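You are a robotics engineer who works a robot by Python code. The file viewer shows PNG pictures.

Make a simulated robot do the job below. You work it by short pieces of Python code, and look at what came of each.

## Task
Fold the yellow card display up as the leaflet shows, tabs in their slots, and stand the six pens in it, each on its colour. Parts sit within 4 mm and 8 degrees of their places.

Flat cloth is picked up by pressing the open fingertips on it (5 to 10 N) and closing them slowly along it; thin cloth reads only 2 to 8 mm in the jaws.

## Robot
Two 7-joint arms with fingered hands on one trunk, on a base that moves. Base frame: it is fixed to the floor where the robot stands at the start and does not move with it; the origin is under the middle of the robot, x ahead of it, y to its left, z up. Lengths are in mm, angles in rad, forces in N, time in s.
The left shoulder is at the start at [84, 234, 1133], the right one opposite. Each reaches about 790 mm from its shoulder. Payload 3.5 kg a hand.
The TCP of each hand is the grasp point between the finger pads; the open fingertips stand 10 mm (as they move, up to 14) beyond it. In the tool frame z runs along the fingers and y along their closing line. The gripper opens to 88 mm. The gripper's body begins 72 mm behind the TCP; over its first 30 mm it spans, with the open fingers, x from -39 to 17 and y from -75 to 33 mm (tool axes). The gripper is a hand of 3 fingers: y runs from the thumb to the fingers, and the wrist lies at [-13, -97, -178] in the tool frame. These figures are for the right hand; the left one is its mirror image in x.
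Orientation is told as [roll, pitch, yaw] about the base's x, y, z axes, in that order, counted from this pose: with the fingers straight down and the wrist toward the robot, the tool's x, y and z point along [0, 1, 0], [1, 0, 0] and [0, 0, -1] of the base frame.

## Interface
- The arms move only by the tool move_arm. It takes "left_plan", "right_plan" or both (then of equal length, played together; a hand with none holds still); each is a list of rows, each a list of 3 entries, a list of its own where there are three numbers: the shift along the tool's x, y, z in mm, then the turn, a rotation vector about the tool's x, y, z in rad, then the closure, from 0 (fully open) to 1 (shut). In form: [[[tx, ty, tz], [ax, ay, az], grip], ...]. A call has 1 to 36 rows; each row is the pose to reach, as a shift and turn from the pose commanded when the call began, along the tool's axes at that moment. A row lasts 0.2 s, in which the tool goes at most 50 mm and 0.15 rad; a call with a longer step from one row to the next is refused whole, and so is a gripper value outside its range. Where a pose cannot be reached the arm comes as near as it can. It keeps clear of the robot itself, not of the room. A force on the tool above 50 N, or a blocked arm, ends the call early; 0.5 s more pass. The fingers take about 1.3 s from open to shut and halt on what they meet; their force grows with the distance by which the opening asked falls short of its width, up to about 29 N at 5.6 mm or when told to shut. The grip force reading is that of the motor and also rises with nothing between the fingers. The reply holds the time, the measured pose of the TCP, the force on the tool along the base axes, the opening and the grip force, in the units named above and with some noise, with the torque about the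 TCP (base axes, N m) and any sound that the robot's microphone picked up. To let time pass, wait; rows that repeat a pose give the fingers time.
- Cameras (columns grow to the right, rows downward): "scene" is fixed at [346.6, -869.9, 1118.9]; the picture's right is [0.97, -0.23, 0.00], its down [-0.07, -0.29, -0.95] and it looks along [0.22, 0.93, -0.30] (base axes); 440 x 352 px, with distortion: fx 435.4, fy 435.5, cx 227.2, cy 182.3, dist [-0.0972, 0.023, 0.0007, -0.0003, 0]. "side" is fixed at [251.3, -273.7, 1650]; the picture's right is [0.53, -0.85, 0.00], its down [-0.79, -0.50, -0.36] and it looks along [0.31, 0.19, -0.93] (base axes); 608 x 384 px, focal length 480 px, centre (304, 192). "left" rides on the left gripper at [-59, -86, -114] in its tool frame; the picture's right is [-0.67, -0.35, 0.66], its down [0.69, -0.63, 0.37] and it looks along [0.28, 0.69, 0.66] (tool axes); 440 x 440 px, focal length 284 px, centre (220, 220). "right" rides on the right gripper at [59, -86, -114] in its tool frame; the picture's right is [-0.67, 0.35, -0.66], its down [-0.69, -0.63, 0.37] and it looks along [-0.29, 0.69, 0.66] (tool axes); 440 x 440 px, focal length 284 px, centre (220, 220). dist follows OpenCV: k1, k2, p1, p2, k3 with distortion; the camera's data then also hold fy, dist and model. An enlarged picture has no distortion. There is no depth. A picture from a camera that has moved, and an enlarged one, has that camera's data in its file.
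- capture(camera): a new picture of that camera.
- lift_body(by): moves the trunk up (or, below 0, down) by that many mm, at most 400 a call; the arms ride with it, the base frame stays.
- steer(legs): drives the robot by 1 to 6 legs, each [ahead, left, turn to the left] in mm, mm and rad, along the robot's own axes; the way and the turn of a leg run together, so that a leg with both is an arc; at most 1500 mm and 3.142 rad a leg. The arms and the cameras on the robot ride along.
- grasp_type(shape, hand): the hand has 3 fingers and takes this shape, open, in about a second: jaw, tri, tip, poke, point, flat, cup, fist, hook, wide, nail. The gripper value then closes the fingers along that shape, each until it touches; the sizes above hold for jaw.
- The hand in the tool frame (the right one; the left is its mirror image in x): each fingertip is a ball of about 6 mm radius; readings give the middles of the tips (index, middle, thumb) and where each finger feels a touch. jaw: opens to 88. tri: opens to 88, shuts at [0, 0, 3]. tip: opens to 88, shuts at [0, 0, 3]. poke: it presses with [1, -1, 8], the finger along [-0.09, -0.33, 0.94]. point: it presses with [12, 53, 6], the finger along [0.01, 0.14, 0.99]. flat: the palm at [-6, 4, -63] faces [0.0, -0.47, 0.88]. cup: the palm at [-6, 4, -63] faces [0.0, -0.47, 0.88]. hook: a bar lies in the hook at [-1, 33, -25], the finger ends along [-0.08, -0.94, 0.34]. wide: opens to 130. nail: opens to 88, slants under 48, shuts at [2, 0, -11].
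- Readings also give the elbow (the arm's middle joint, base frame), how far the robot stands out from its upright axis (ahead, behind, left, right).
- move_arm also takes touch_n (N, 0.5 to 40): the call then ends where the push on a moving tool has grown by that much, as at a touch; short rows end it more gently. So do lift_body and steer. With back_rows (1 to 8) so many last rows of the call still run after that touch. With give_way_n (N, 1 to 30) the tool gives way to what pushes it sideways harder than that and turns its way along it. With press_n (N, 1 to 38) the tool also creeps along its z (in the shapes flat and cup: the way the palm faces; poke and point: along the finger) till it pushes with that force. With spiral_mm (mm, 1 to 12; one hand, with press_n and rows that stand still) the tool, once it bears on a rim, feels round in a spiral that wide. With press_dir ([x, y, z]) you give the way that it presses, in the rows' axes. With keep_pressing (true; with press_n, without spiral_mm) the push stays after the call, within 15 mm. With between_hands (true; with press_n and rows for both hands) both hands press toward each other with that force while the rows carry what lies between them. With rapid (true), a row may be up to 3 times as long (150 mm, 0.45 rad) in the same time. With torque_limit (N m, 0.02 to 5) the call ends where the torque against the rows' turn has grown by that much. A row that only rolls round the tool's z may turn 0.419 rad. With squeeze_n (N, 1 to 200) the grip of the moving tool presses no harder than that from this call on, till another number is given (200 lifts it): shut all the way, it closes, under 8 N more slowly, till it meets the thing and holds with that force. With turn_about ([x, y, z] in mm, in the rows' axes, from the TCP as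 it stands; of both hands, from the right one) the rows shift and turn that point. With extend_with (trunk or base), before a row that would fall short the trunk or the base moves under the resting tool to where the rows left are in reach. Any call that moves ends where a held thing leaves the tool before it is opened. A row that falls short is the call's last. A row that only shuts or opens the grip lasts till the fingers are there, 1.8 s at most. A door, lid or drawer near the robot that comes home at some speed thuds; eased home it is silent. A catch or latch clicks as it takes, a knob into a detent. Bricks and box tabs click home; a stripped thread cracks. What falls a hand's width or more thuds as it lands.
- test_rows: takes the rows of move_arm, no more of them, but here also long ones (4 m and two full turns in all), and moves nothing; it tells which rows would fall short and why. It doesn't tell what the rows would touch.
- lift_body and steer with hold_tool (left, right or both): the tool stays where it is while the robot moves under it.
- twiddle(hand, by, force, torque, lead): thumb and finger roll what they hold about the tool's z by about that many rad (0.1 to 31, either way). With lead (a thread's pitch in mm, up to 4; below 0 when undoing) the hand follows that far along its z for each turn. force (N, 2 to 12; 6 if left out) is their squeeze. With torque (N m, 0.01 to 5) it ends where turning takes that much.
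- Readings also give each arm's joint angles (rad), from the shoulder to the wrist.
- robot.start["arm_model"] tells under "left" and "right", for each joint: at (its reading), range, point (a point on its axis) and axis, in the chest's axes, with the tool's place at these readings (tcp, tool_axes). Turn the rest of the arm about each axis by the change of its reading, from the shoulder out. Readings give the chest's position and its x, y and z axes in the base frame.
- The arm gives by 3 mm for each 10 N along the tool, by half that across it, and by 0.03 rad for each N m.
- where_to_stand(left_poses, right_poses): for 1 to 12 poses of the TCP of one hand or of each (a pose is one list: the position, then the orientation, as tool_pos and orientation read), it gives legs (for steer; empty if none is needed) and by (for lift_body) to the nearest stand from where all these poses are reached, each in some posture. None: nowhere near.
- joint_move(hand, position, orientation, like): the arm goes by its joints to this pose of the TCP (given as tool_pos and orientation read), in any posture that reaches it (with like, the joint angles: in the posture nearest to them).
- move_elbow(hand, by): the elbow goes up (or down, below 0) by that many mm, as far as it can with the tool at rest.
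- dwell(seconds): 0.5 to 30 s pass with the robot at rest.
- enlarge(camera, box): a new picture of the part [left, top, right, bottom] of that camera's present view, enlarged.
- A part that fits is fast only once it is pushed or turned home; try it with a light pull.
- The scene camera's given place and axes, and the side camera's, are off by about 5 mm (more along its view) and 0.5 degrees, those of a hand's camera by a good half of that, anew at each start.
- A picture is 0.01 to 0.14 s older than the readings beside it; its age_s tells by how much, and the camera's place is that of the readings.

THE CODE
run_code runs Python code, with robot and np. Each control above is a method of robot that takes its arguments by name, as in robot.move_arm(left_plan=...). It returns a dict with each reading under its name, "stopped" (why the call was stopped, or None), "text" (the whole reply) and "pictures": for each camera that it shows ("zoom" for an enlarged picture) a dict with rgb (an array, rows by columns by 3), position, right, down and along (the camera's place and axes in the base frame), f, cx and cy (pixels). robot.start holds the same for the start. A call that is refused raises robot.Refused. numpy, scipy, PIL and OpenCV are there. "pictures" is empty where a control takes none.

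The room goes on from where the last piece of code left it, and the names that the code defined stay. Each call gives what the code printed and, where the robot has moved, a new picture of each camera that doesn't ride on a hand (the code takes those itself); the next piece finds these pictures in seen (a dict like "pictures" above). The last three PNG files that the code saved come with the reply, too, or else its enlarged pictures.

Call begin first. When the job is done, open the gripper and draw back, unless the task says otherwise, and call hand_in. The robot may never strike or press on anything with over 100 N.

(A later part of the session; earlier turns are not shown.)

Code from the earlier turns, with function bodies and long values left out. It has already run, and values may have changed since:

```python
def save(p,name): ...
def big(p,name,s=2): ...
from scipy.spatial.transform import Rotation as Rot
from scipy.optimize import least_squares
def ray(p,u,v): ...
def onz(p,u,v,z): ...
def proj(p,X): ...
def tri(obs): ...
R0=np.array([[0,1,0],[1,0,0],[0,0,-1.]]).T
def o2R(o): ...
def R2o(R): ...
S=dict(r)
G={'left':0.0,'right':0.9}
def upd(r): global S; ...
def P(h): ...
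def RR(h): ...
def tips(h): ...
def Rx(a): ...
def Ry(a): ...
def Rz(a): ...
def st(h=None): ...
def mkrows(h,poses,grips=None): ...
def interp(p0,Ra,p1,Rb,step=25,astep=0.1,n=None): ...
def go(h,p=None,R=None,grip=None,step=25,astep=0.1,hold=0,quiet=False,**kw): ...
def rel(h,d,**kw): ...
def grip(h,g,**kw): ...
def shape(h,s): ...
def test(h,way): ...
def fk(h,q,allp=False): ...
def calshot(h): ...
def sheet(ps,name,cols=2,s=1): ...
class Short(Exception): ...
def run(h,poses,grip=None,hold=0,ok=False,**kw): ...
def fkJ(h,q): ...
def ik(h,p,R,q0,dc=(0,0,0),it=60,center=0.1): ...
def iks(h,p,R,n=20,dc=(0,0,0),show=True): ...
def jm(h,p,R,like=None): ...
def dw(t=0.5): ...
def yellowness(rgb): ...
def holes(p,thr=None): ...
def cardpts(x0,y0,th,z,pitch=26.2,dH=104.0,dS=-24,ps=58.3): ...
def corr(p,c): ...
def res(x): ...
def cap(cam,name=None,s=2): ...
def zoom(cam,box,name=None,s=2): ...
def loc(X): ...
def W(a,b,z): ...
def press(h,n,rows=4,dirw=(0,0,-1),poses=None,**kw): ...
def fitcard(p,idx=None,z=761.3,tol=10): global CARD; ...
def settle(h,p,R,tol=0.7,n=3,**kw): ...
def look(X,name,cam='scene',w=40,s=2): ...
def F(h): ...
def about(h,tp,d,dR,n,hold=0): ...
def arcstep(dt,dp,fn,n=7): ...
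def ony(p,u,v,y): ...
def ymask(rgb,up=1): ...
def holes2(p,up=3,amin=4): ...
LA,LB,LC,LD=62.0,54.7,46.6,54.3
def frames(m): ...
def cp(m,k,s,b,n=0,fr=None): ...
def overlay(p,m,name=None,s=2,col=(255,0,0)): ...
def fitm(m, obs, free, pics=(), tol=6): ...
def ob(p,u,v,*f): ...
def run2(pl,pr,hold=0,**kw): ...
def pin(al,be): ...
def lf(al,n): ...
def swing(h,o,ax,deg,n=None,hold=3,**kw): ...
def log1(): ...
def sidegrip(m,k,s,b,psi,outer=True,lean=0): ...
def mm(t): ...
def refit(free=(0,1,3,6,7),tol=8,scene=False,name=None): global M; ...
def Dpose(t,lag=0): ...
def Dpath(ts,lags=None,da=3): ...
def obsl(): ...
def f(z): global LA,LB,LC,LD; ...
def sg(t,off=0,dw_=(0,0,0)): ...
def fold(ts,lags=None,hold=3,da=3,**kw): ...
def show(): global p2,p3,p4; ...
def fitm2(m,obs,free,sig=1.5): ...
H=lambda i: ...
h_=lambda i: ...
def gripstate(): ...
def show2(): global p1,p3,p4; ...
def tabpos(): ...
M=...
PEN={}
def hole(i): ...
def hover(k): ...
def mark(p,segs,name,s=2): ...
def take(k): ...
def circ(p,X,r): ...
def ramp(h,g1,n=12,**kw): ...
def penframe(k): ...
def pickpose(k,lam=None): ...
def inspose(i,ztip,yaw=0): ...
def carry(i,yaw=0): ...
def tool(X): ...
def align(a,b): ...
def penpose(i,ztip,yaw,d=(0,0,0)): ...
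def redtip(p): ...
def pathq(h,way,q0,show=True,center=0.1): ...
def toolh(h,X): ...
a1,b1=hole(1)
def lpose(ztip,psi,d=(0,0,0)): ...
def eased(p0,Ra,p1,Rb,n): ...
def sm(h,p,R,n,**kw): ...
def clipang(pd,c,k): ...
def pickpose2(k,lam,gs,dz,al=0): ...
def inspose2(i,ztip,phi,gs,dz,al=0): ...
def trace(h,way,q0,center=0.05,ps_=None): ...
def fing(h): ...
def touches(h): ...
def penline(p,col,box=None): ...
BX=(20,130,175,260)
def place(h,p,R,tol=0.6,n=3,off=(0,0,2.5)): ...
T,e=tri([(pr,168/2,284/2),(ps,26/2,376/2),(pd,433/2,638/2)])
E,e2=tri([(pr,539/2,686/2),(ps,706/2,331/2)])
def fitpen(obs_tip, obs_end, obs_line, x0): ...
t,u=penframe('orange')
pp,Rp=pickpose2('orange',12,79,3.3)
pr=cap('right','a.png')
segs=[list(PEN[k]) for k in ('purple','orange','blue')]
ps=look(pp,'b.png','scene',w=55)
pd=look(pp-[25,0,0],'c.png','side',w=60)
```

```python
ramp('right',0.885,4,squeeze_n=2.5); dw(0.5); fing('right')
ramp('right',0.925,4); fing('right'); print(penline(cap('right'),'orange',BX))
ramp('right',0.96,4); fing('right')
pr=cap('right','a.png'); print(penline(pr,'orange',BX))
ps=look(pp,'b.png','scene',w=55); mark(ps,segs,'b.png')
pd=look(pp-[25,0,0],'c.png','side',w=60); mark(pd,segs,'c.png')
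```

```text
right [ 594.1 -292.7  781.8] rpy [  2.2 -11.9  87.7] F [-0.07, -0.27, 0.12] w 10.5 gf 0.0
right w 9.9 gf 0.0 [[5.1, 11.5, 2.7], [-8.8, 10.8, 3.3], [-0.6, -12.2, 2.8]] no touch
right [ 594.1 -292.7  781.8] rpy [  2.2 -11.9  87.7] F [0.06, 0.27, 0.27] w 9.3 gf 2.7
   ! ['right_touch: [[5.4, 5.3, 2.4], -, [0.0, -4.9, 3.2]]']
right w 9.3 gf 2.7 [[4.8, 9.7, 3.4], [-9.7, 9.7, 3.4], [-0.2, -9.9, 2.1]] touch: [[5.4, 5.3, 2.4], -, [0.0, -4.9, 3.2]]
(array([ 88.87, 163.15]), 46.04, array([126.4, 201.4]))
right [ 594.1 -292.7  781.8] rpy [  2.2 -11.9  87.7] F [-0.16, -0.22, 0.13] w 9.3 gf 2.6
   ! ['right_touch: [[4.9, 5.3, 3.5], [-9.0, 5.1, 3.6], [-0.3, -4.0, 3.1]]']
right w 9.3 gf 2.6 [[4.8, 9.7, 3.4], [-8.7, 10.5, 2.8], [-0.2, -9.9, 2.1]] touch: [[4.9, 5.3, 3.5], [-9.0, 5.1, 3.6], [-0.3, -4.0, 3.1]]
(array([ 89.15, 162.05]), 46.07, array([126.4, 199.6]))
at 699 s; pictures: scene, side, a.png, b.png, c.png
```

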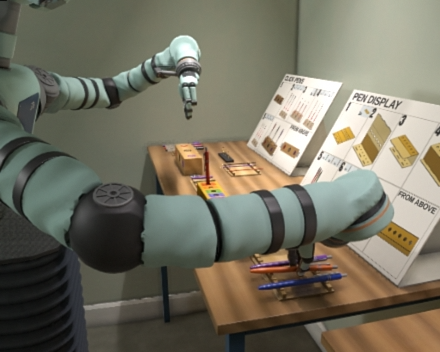

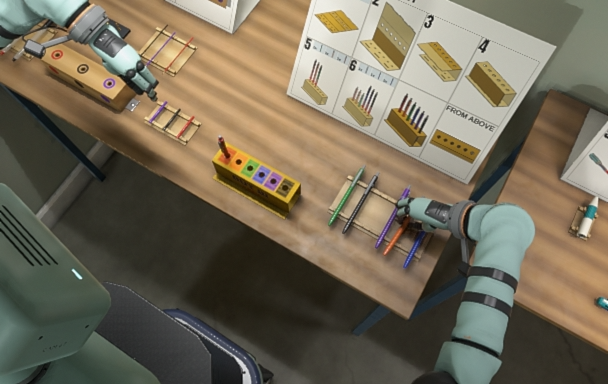

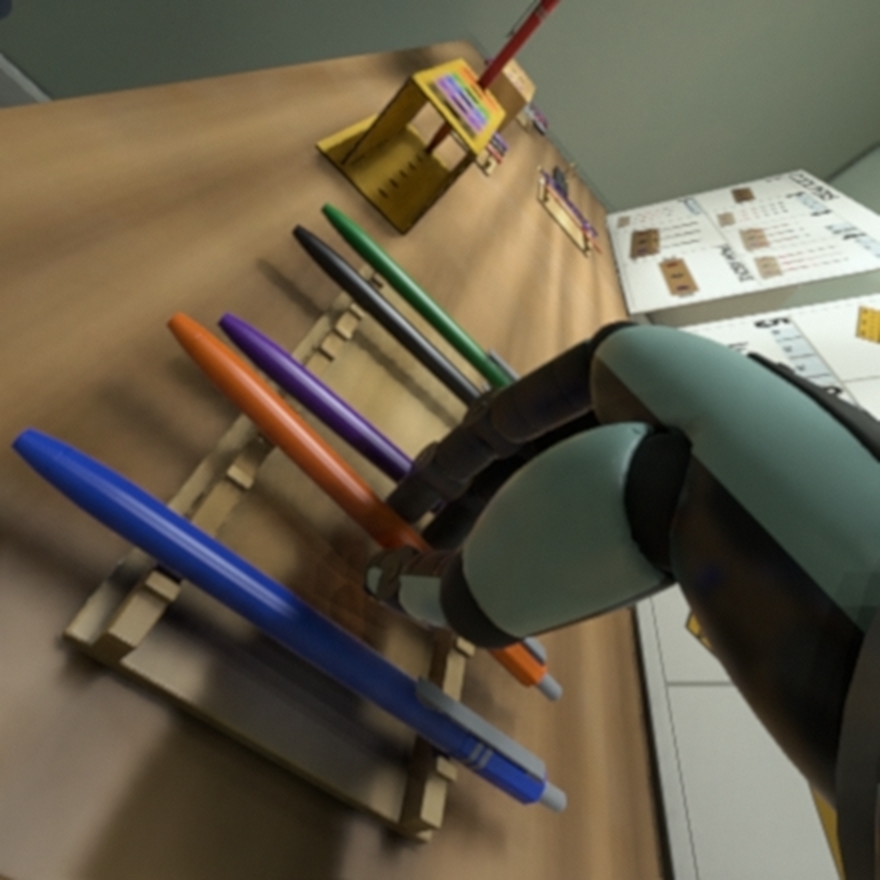

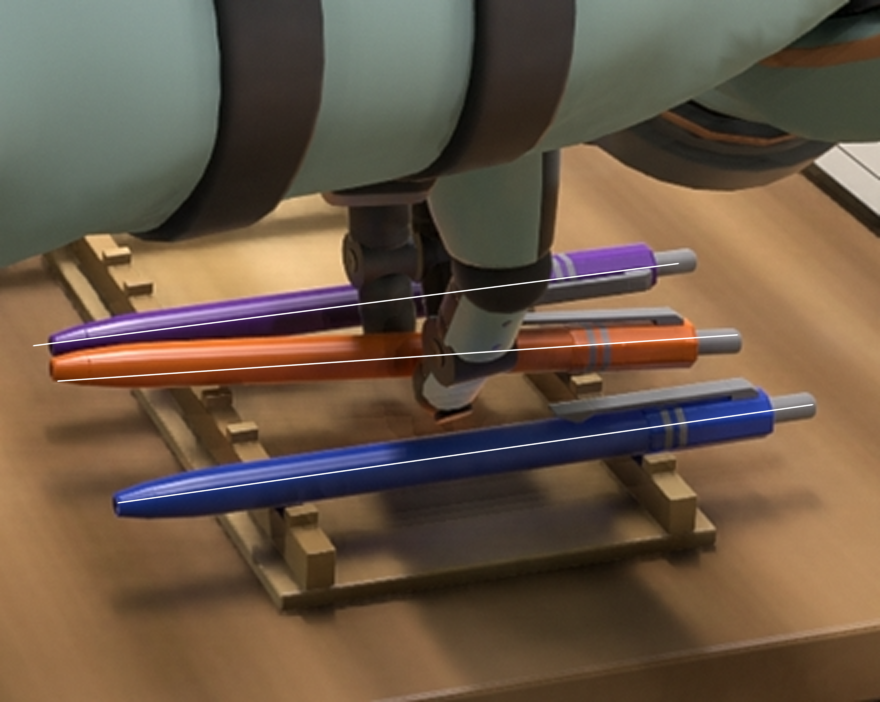

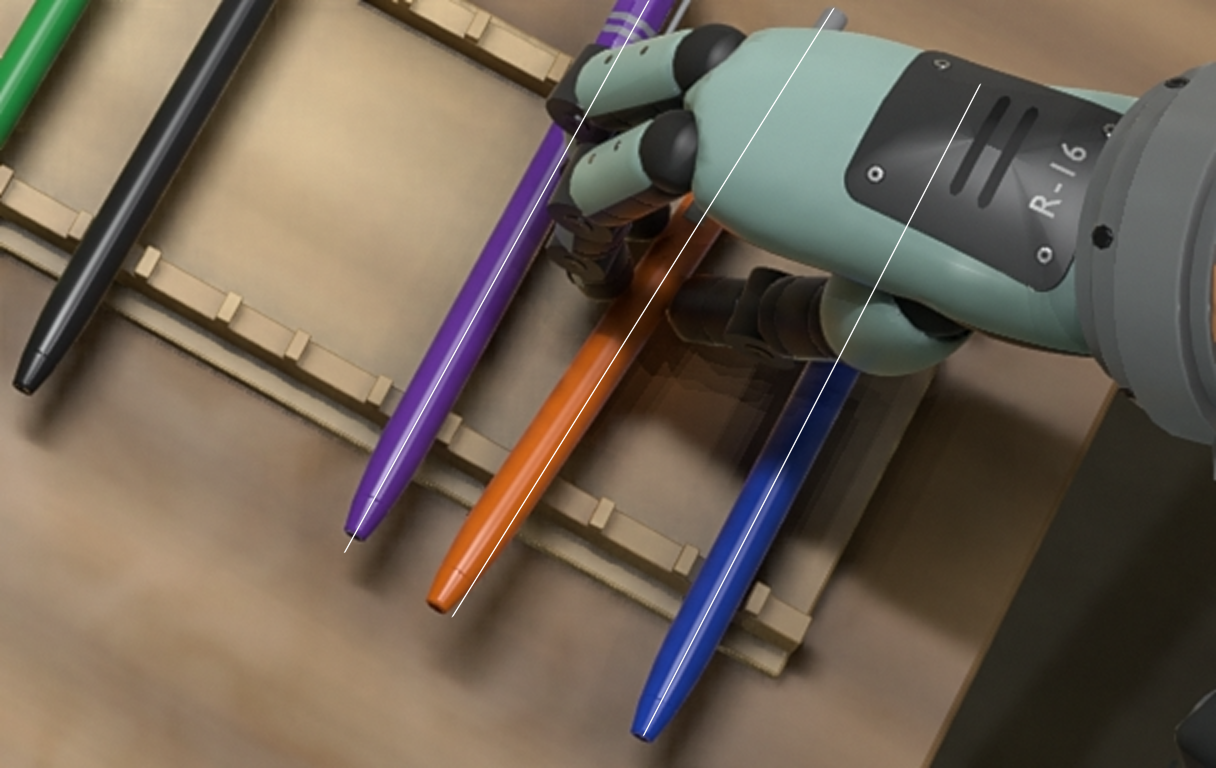

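```python
from scipy.interpolate import CubicSpline,PchipInterpolator
from scipy.spatial.transform import RotationSpline
def spath(h,way,n):
    ps_=[P(h)]+[np.array(w[0],float) for w in way]; Rs=[RR(h)]+[w[1] for w in way]
    c=np.r_[0,np.cumsum([np.linalg.norm(ps_[i+1]-ps_[i])/200+Rot.from_matrix(Rs[i+1]@Rs[i].T).magnitude()*0.8 for i in range(len(way))])]
    cs=PchipInterpolator(c,np.array(ps_)); rv=PchipInterpolator(c,np.array([Rot.from_matrix(R@Rs[0].T).as_rotvec() for R in Rs]))
    tt=np.arange(1,n+1)/n; v=np.minimum(1,np.minimum(tt-0.5/n,1-tt+0.5/n)/0.2); s=np.cumsum(v); s=s/s[-1]*c[-1]
    return [(cs(x),Rot.from_rotvec(rv(x)).as_matrix()@Rs[0]) for x in s]
sm('right',P('right')+[0,0,9],RR('right'),4,hold=1); fing('right'); print(penline(cap('right'),'orange',BX))
dw(1); fing('right'); pr=cap('right','a.png'); print(penline(pr,'orange',BX))
def carrypath(i,phi,gs,ztip=836,n=34):
    pi,Rin=inspose2(i,ztip,phi,gs,3.3); p0=P('right'); R0_=RR('right')
    rv=Rot.from_matrix(Rin@R0_.T).as_rotvec(); f=lambda s:Rot.from_rotvec(rv*s).as_matrix()@R0_
    y0=p0[1]; y1=pi[1]
    return spath('right',[(p0+[-2,3,35],R0_),([570,y0+0.2*(y1-y0),875],f(0.4)),([535,y0+0.55*(y1-y0),925],f(0.9)),([pi[0],y1-35,pi[2]+8],Rin),(pi,Rin)],n)
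poses=carrypath(2,20,80)
print(robot.test_rows(right_plan=mkrows('right',poses))['text'])
print(max(np.linalg.norm(poses[i+1][0]-poses[i][0]) for i in range(33)),max(Rot.from_matrix(poses[i+1][1]@poses[i][1].T).magnitude() for i in range(33)))
q=np.array(S['right_joint angles']); 
for j,(p,R) in enumerate(poses):
    q1,e,m,ps_=ik('right',p,R,q,it=25,center=0.02); 
    if j%3==0: print(p.round(),(p+R@np.array([80,0,3])).round(),q1.round(2),np.abs(q1-q).max().round(2),round(e,1))
    q=q1
```

```text
right w 9.3 gf 3.1 [[4.8, 9.7, 3.4], [-8.7, 10.5, 2.8], [-0.2, -9.9, 2.1]] touch: [[4.8, 5.1, 2.1], [-9.2, 5.6, 3.3], [0.4, -4.9, 3.1]]
(array([ 88.35, 161.6 ]), 45.16, array([129.2, 203.8]))
right w 9.3 gf 2.7 [[4.8, 9.7, 3.4], [-8.7, 10.5, 2.8], [-0.2, -9.9, 2.1]] touch: [[5.2, 4.8, 3.4], [-8.8, 4.8, 3.2], [-0.4, -3.8, 2.7]]
(array([ 88.33, 161.54]), 44.89, array([129. , 203.4]))
every row is in reach
right fingertips at the last pose, as now bent (base frame): [[509.0, 45.0, 911.0], [509.0, 45.0, 925.0], [515.0, 26.0, 916.0]]
20.93598545281046 0.11148297645226474
[ 594. -291.  793.] [ 514. -288.  793.] [ 1.12  1.04 -0.6   1.09  2.61 -1.78 -0.83] 0.04 0.0
[ 593. -289.  822.] [ 513. -286.  822.] [ 1.12  1.03 -0.49  1.14  2.59 -1.87 -0.7 ] 0.05 0.0
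[ 587. -277.  846.] [ 508. -275.  839.] [ 1.05  1.04 -0.36  1.29  2.52 -1.84 -0.66] 0.08 0.0
[ 578. -251.  863.] [ 504. -250.  833.] [ 0.87  1.   -0.14  1.59  2.31 -1.65 -0.8 ] 0.1 0.0
[ 569. -222.  877.] [ 506. -223.  827.] [ 0.73  0.91  0.    1.82  2.11 -1.5  -0.95] 0.06 0.0
[ 560. -194.  896.] [ 512. -195.  831.] [ 0.65  0.79  0.08  1.99  1.95 -1.39 -1.1 ] 0.06 0.0
[ 550. -164.  913.] [ 520. -165.  839.] [ 0.59  0.65  0.11  2.12  1.81 -1.3  -1.29] 0.06 0.0
[ 540. -129.  924.] [ 525. -129.  845.] [ 0.56  0.52  0.08  2.2   1.67 -1.22 -1.46] 0.05 0.0
[526. -84. 925.] [522. -83. 845.] [ 0.54  0.4  -0.03  2.26  1.51 -1.15 -1.57] 0.06 0.0
[511. -25. 924.] [513. -23. 844.] [ 0.54  0.28 -0.19  2.29  1.27 -1.07 -1.62] 0.08 0.0
[509.  19. 921.] [512.  20. 841.] [ 0.58  0.21 -0.32  2.25  1.09 -1.01 -1.58] 0.05 0.0
[509.  35. 916.] [512.  37. 836.] [ 0.6   0.22 -0.38  2.22  1.02 -0.95 -1.55] 0.02 0.0
at 701 s; pictures: scene, side, a.png
```

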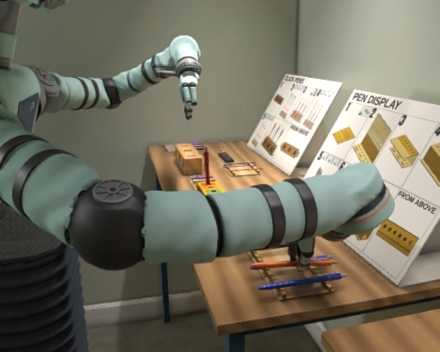

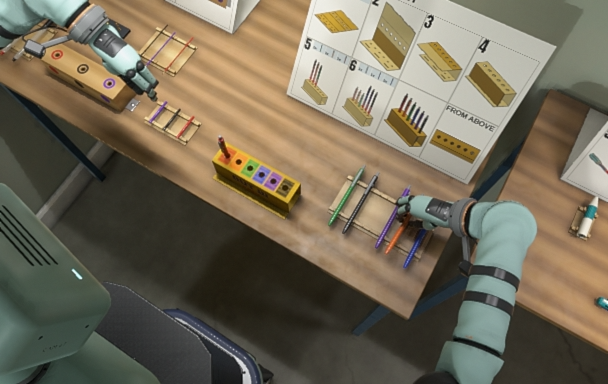

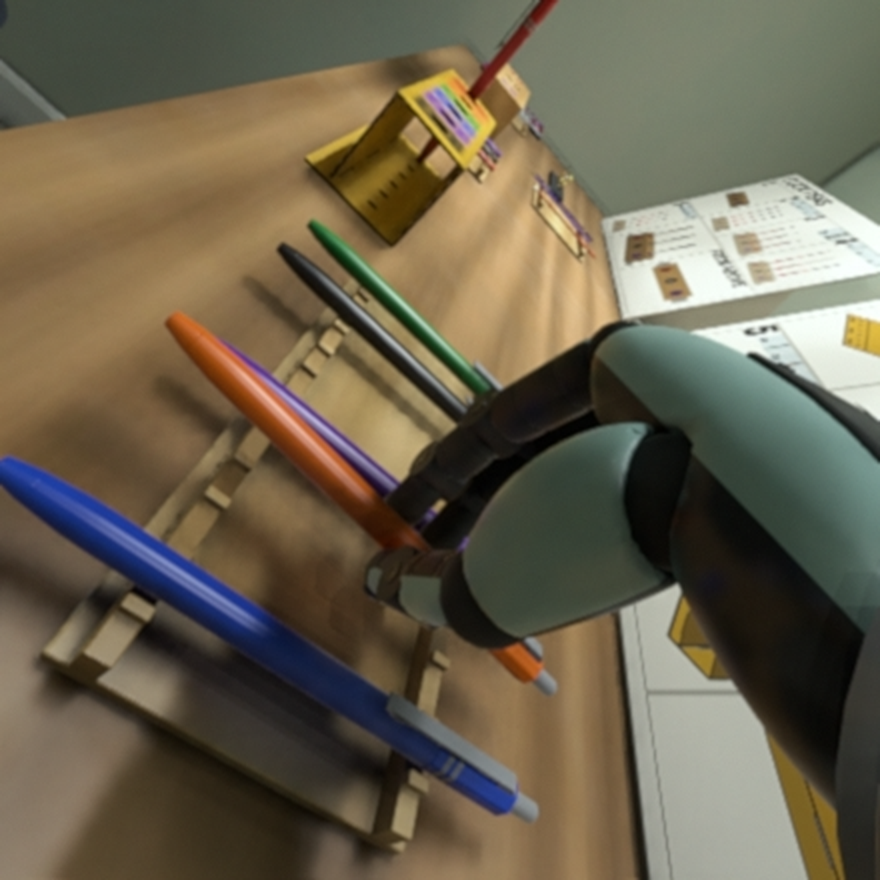

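```python
run('right',poses,hold=1); st('right'); fing('right'); print(S['right_joint angles'],S['right_elbow'])
pr=cap('right','a.png')
a2,b2=hole(2)
ps=look(a2+[-20,0,40],'b.png','scene',w=60)
pd=look(a2+[0,0,70],'c.png','side',w=60)
```

```text
right [508.9  35.2 915.9] rpy [-89.7  -0.1 113.1] F [0.3, 0.1, 0.1] w 7.8 gf 2.7
   ! ['right_touch: [[5.4, 4.8, 2.8], [-9.2, 4.9, 4.4], [0.4, -3.9, 3.2]]']
right w 7.8 gf 2.7 [[4.8, 9.7, 3.4], [-8.7, 10.5, 2.8], [0.1, -9.2, 3.4]] touch: [[5.4, 4.8, 2.8], [-9.2, 4.9, 4.4], [0.4, -3.9, 3.2]]
[0.66, 0.374, -0.473, 2.239, 0.906, -0.826, -1.381] [242.1, -312.7, 763.4]
at 708 s; pictures: scene, side, a.png, b.png, c.png
```

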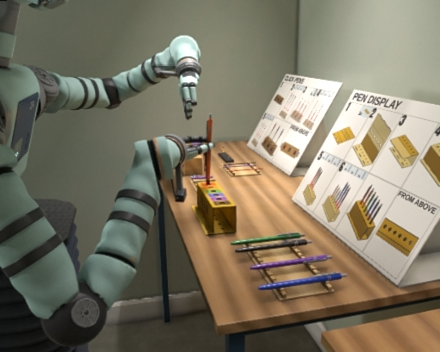

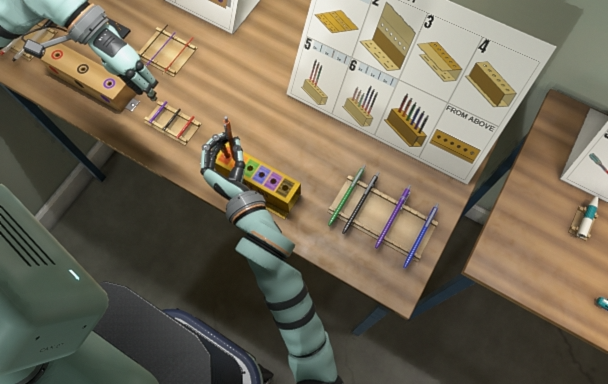

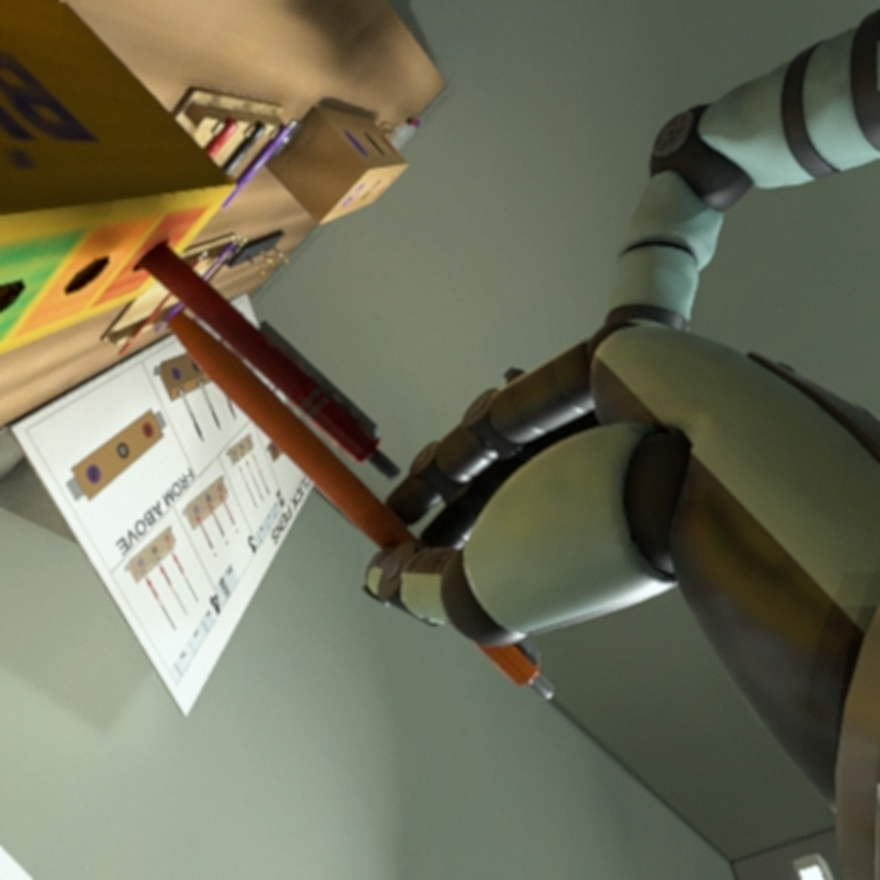

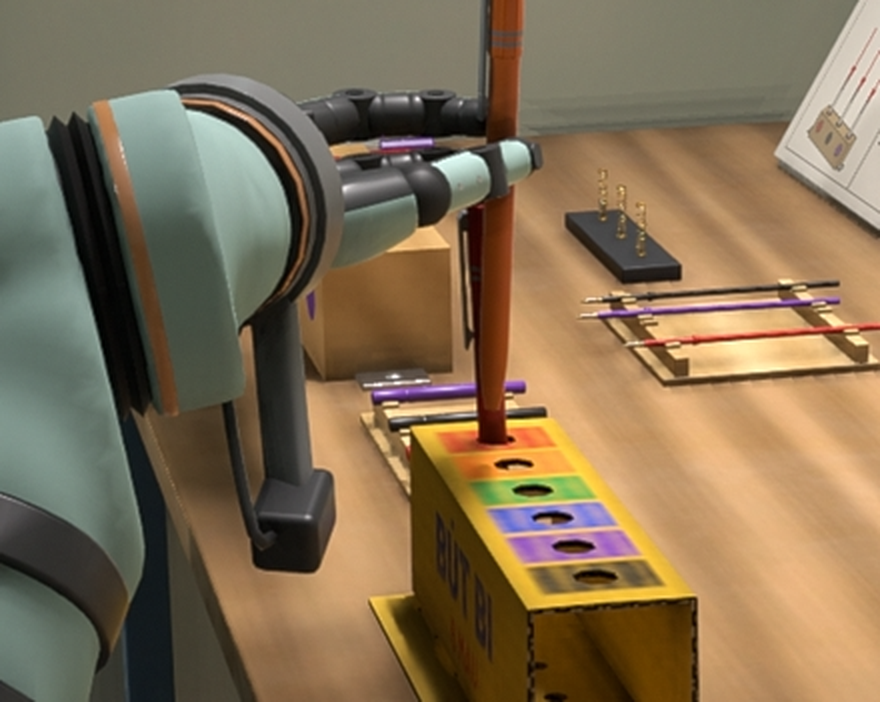

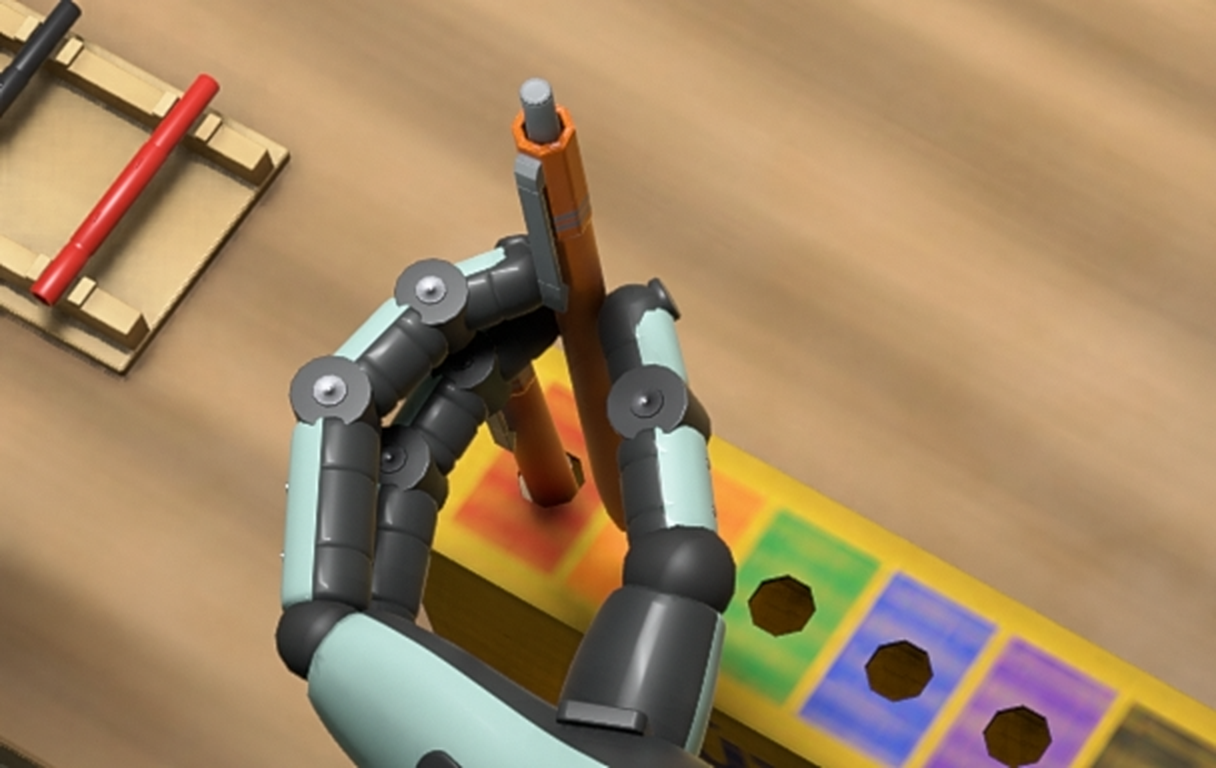

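```python
T,E=fitpen([(pr,174,317),(ps,493,408)],[(pr,547,694),(pd,536,93)],[(pd,585,300),(ps,506,15),(ps,497,300),(pr,340,492)],np.r_[510,36,836,0.3,1.5])
u=(E-T)/146.4; PT_=toolh('right',T); PA_=RR('right').T@u; print('tip tool',PT_,'axis',PA_,u,a2,b2)
cam=P('right')+RR('right')@np.array([59,-86,-114]); print(cam)
for yy in (cam[1]-25,cam[1]-15,cam[1]):
    print(ony(ps,255/2,568/2,yy).round(1),ony(ps,318/2,572/2,yy).round(1),ony(ps,333/2,520/2,yy).round(1))
X=onz(pd,545/2,132/2,E[2]-10.4); K=onz(pd,527/2,172/2,E[2]-13); print(np.degrees(np.arctan2(*(K-X)[[1,0]]))%360)
print(onz(pd,782/2,605/2,818),hole(3)[0])
```

```text
T [507.8  34.6 837.1] yaw 11.4 pitch 87.0 maxres 1.44
tip tool [78.8  -0.15 -0.8 ] axis [-1.   -0.01  0.05] [0.05 0.01 1.  ] [512.05  36.22 817.15] [512.44  36.24 761.  ]
[437.45 -88.71 857.48]
[ 418.5 -113.7  845.7] [ 434.5 -113.7  843.2] [ 438.8 -113.7  856.9]
[ 419.5 -103.7  842. ] [ 435.7 -103.7  839.6] [ 440.1 -103.7  853.4]
[421.  -88.7 836.6] [437.5 -88.7 834.1] [442.  -88.7 848.2]
185.46231736777332
[514.97  10.39 818.  ] [513.49  10.26 817.15]
at 708 s; pictures: none, as the robot has not moved
```

```python
ps2=look(a2+[0,-10,8],'b.png','scene',w=22)
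pl=look(a2+[0,0,30],'a.png','left',w=90)
pr2=look(T,'c.png','right',w=60)
```

```text
at 708 s; pictures: b.png, a.png, c.png
```

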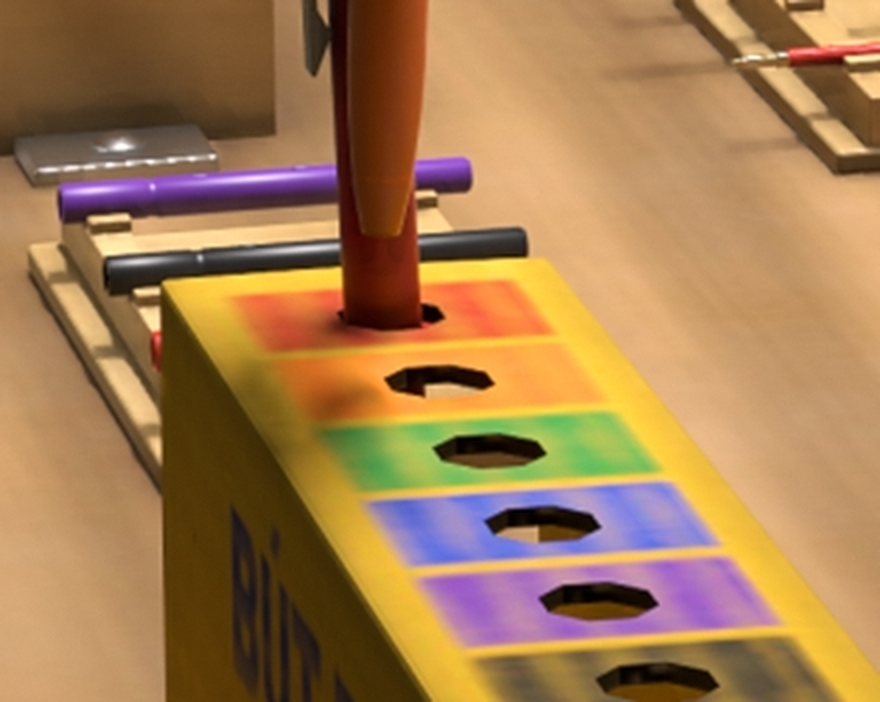

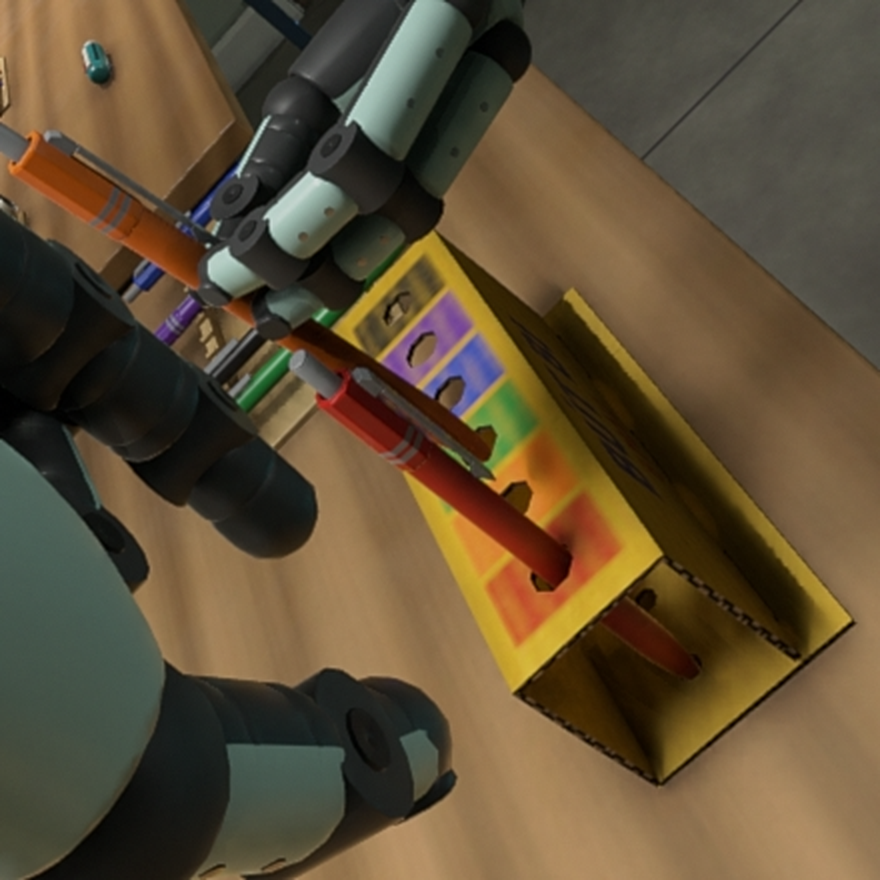

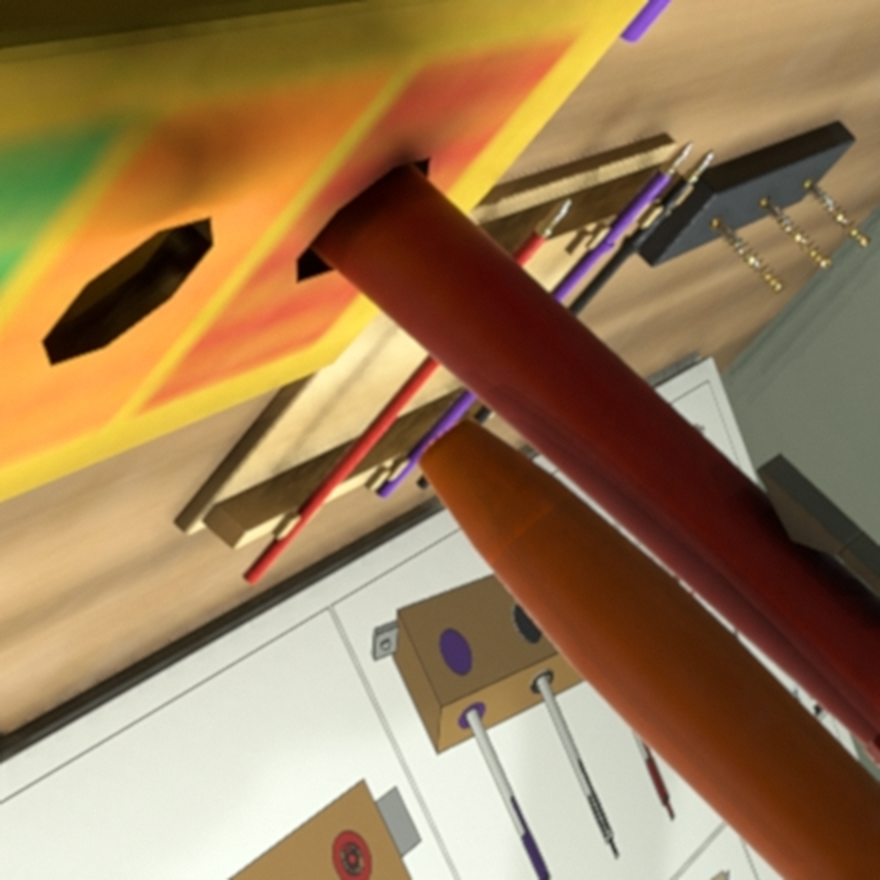

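```python
T,E=fitpen([(pr2,445,440),(ps2,381,232),(pl,484,452)],[(pr,547,694),(pd,536,93)],[(pd,585,300),(ps,506,15),(ps2,388,20),(pl,160,243),(pr2,700,705)],np.r_[510,36,836,0.3,1.5])
u=(E-T)/146.4; PT_=toolh('right',T); PA_=RR('right').T@u; print('tip tool',PT_,'axis',PA_,u)
print(tri([(ps2,439/2,381/2),(pr2,129/2,291/2)]),a2)
for i,(s_,d_,l_) in {3:((489,451),(782,605),None),4:((542,524),(899,670),(450,392)),5:((598,601),(1017,736),(423,348))}.items():
    o=[(ps2,s_[0]/2,s_[1]/2),(pd,d_[0]/2,d_[1]/2)]+([(pl,l_[0]/2,l_[1]/2)] if l_ else [])
    print(i,tri(o),hole(i)[0])
print(onz(pl,646/2,600/2,762),b2, onz(pl,693/2,668/2,762),b1)
```

```text
T [507.8  36.1 836.6] yaw 0.5 pitch 87.1 maxres 0.77
tip tool [79.28  1.17 -0.15] axis [-1.   -0.02  0.04] [0.05 0.   1.  ]
(array([513.18,  32.38, 819.83]), [0.0, 0.0]) [512.05  36.22 817.15]
3 (array([514.68,  10.21, 818.53]), [0.1, 0.1]) [513.49  10.26 817.15]
4 (array([515.13, -15.77, 818.52]), [0.1, 0.4, 0.5]) [514.92 -15.7  817.15]
5 (array([515.97, -41.52, 818.36]), [0.1, 0.3, 0.4]) [516.35 -41.66 817.15]
[514.08  36.62 762.  ] [512.44  36.24 761.  ] [512.9   63.48 762.  ] [511.01  62.2  761.  ]
at 708 s; pictures: none, as the robot has not moved
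```

```python
def refitM(obs):
    # obs: (hole index, top?, pic, u, v) in 2x pixels
    M0=np.array(M,float)
    def r_(x):
        Mx=M0.copy(); Mx[0],Mx[1],Mx[3]=x; out=[]
        for i,top,p,a,b in obs:
            X=cp(Mx,2,LC/2,(3.5-i)*26)+[0,0,1.1] if top else cp(Mx,0,-LC/2,(3.5-i)*26)+[0,0,1]
            o,d=ray(p,a/2,b/2); out+=list(np.cross(d,X-o))
        return out
    s=least_squares(r_,[M0[0],M0[1],M0[3]]); M0[0],M0[1],M0[3]=s.x; print(M0.round(2),'maxres %.2f'%np.abs(s.fun).max()); return M0
M=refitM([(2,1,ps2,439,381),(3,1,ps2,489,451),(4,1,ps2,542,524),(5,1,ps2,598,601),(6,1,ps2,657,682),(3,1,pd,782,605),(4,1,pd,899,670),(5,1,pd,1017,736),(2,1,pr2,129,291),(2,0,pl,646,600)])
a2,b2=hole(2); print(a2,b2)
def penpose2(i,ztip,phi,tilt=0,d=(0,0,0)):
    a,b=hole(i); ax=np.array([np.sin(np.radians(tilt)),0,np.cos(np.radians(tilt))])
    R=Rz(M[3]+phi)@Ry(-90)@Rz(90)@R0; R=align(R@PA_,ax)@R
    mid=(a+b)/2; tipw=mid+ax*(ztip-mid[2])/ax[2]+np.array(d)
    return tipw-R@PT_,R
p,R=penpose2(2,824,20,0.5)
sm('right',p,R,7,hold=2); st('right'); print(P('right')+RR('right')@PT_)
ps2=look(a2+[0,-10,8],'b.png','scene',w=22)
pl=look(a2+[0,0,30],'a.png','left',w=90)
pd=look(a2+[0,0,70],'c.png','side',w=45)
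```

```text
[538.26  -2.07 761.     1.34   0.     0.    90.41  88.21  90.85] maxres 1.17
[514.28  36.38 817.15] [514.67  36.39 761.  ]
right [513.1  34.8 904.9] rpy [-91.9   0.9 111.3] F [-0.04, 0.26, 0.27] w 7.9 gf 2.6
   ! ['right_touch: [[5.5, 4.7, 3.2], [-9.5, 5.8, 4.1], [-0.3, -3.9, 3.2]]']
[515.42  35.69 825.65]
at 711 s; pictures: scene, side, b.png, a.png, c.png
```

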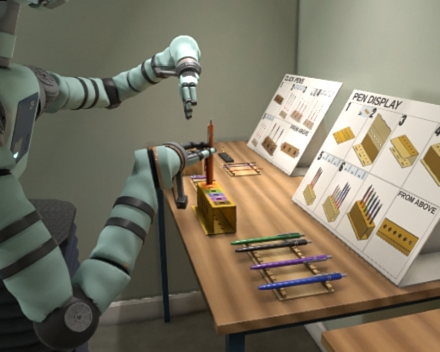

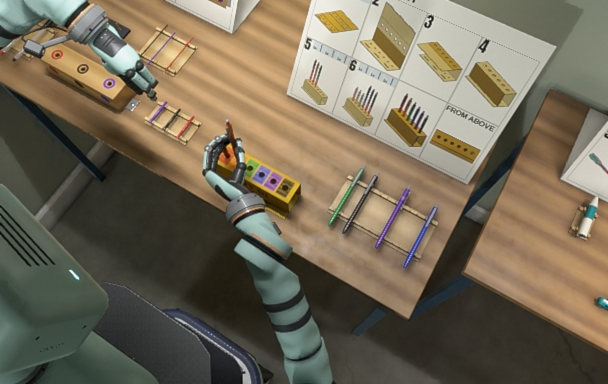

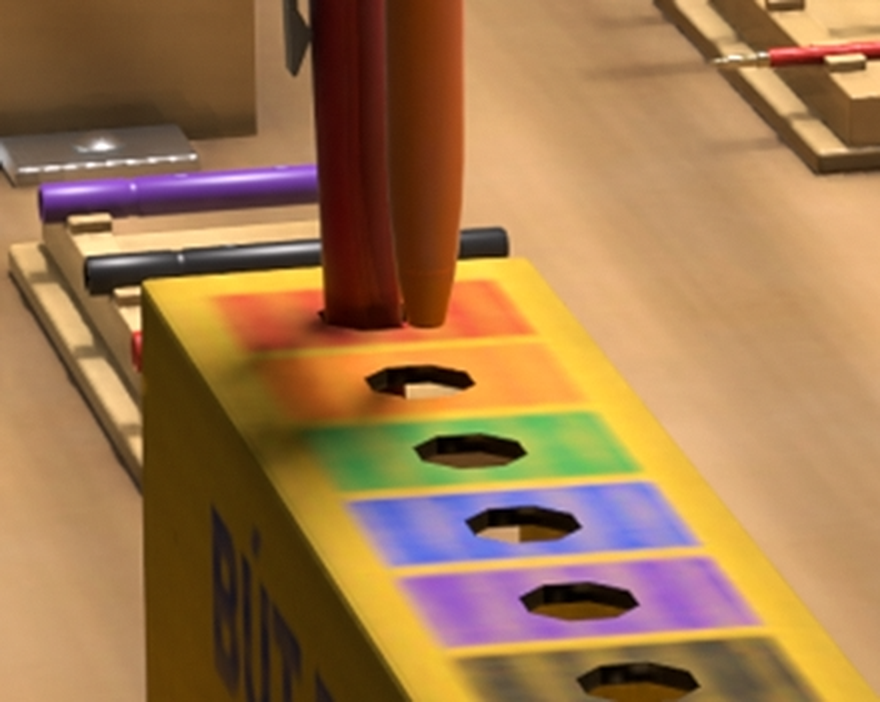

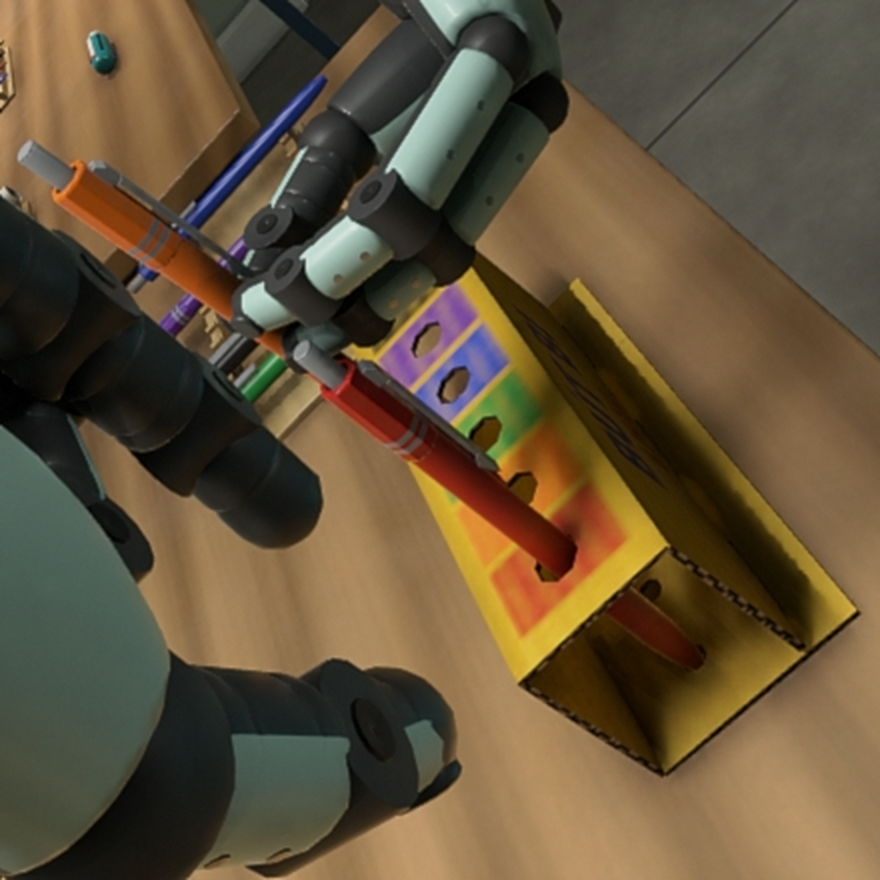

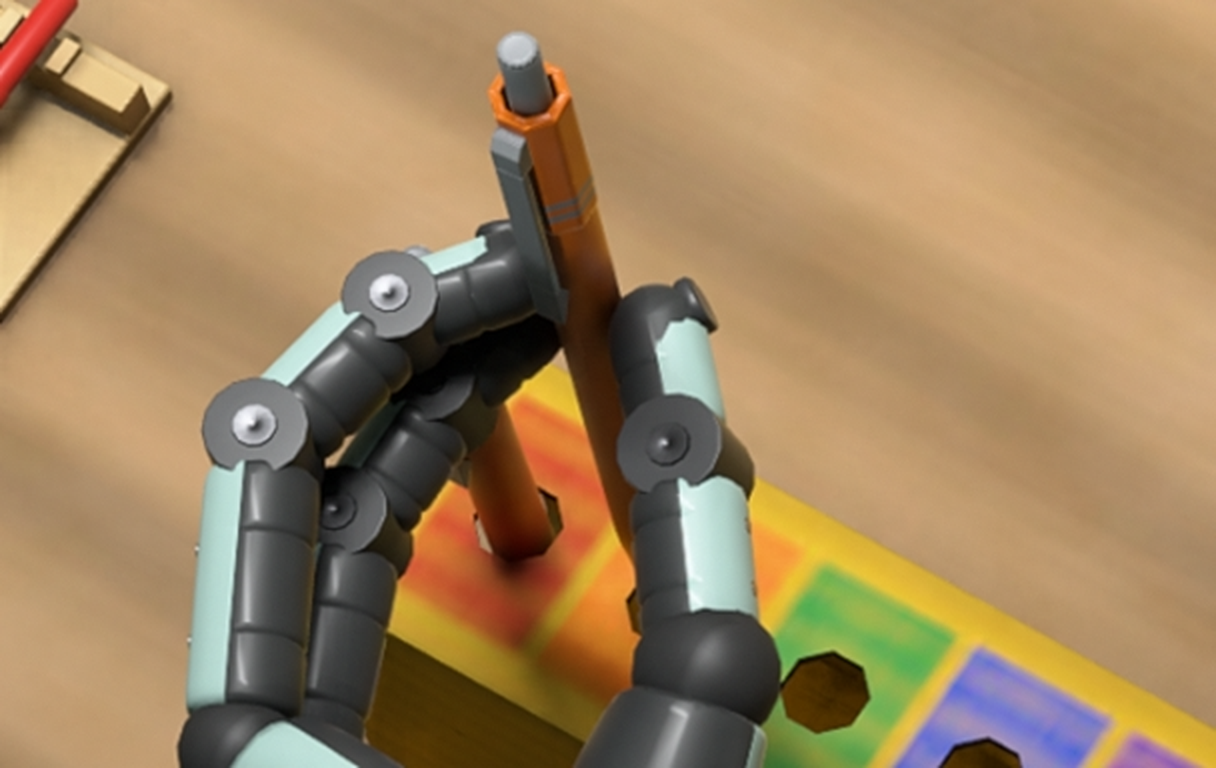

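```python
p,R=penpose2(2,805,23,0.5,(0,-0.3,0))
sm('right',p,R,7,touch_n=2.5); st('right'); print(P('right')+RR('right')@PT_)
p,R=penpose2(2,776,23,0.5,(0,-0.3,0))
sm('right',p,R,8,touch_n=2.5); st('right'); print(P('right')+RR('right')@PT_)
ps2=look(a2+[-35,-40,0],'b.png','scene',w=55)
pl=look(a2+[0,0,10],'a.png','left',w=90)
pd=look(a2+[0,0,50],'c.png','side',w=45)
```

```text
right [512.2  36.1 883.1] rpy [-91.8   0.9 114. ] F [-0.6, 0.2, -0.7] w 8.5 gf 2.5
   ! ['right_touch: [[4.3, 5.5, 2.5], [-9.5, 5.0, 4.3], [0.2, -3.4, 3.2]]']
[514.4   37.06 803.85]
right [511.8  34.5 853.8] rpy [-92.    0.5 114.5] F [-0.4, -0.3, -0.2] w 8.5 gf 3.0
   ! ['right_touch: [[5.6, 4.8, 3.4], [-9.6, 5.0, 3.7], [-0.4, -3.8, 2.4]]']
[513.94  35.98 774.56]
at 714 s; pictures: scene, side, b.png, a.png, c.png
```

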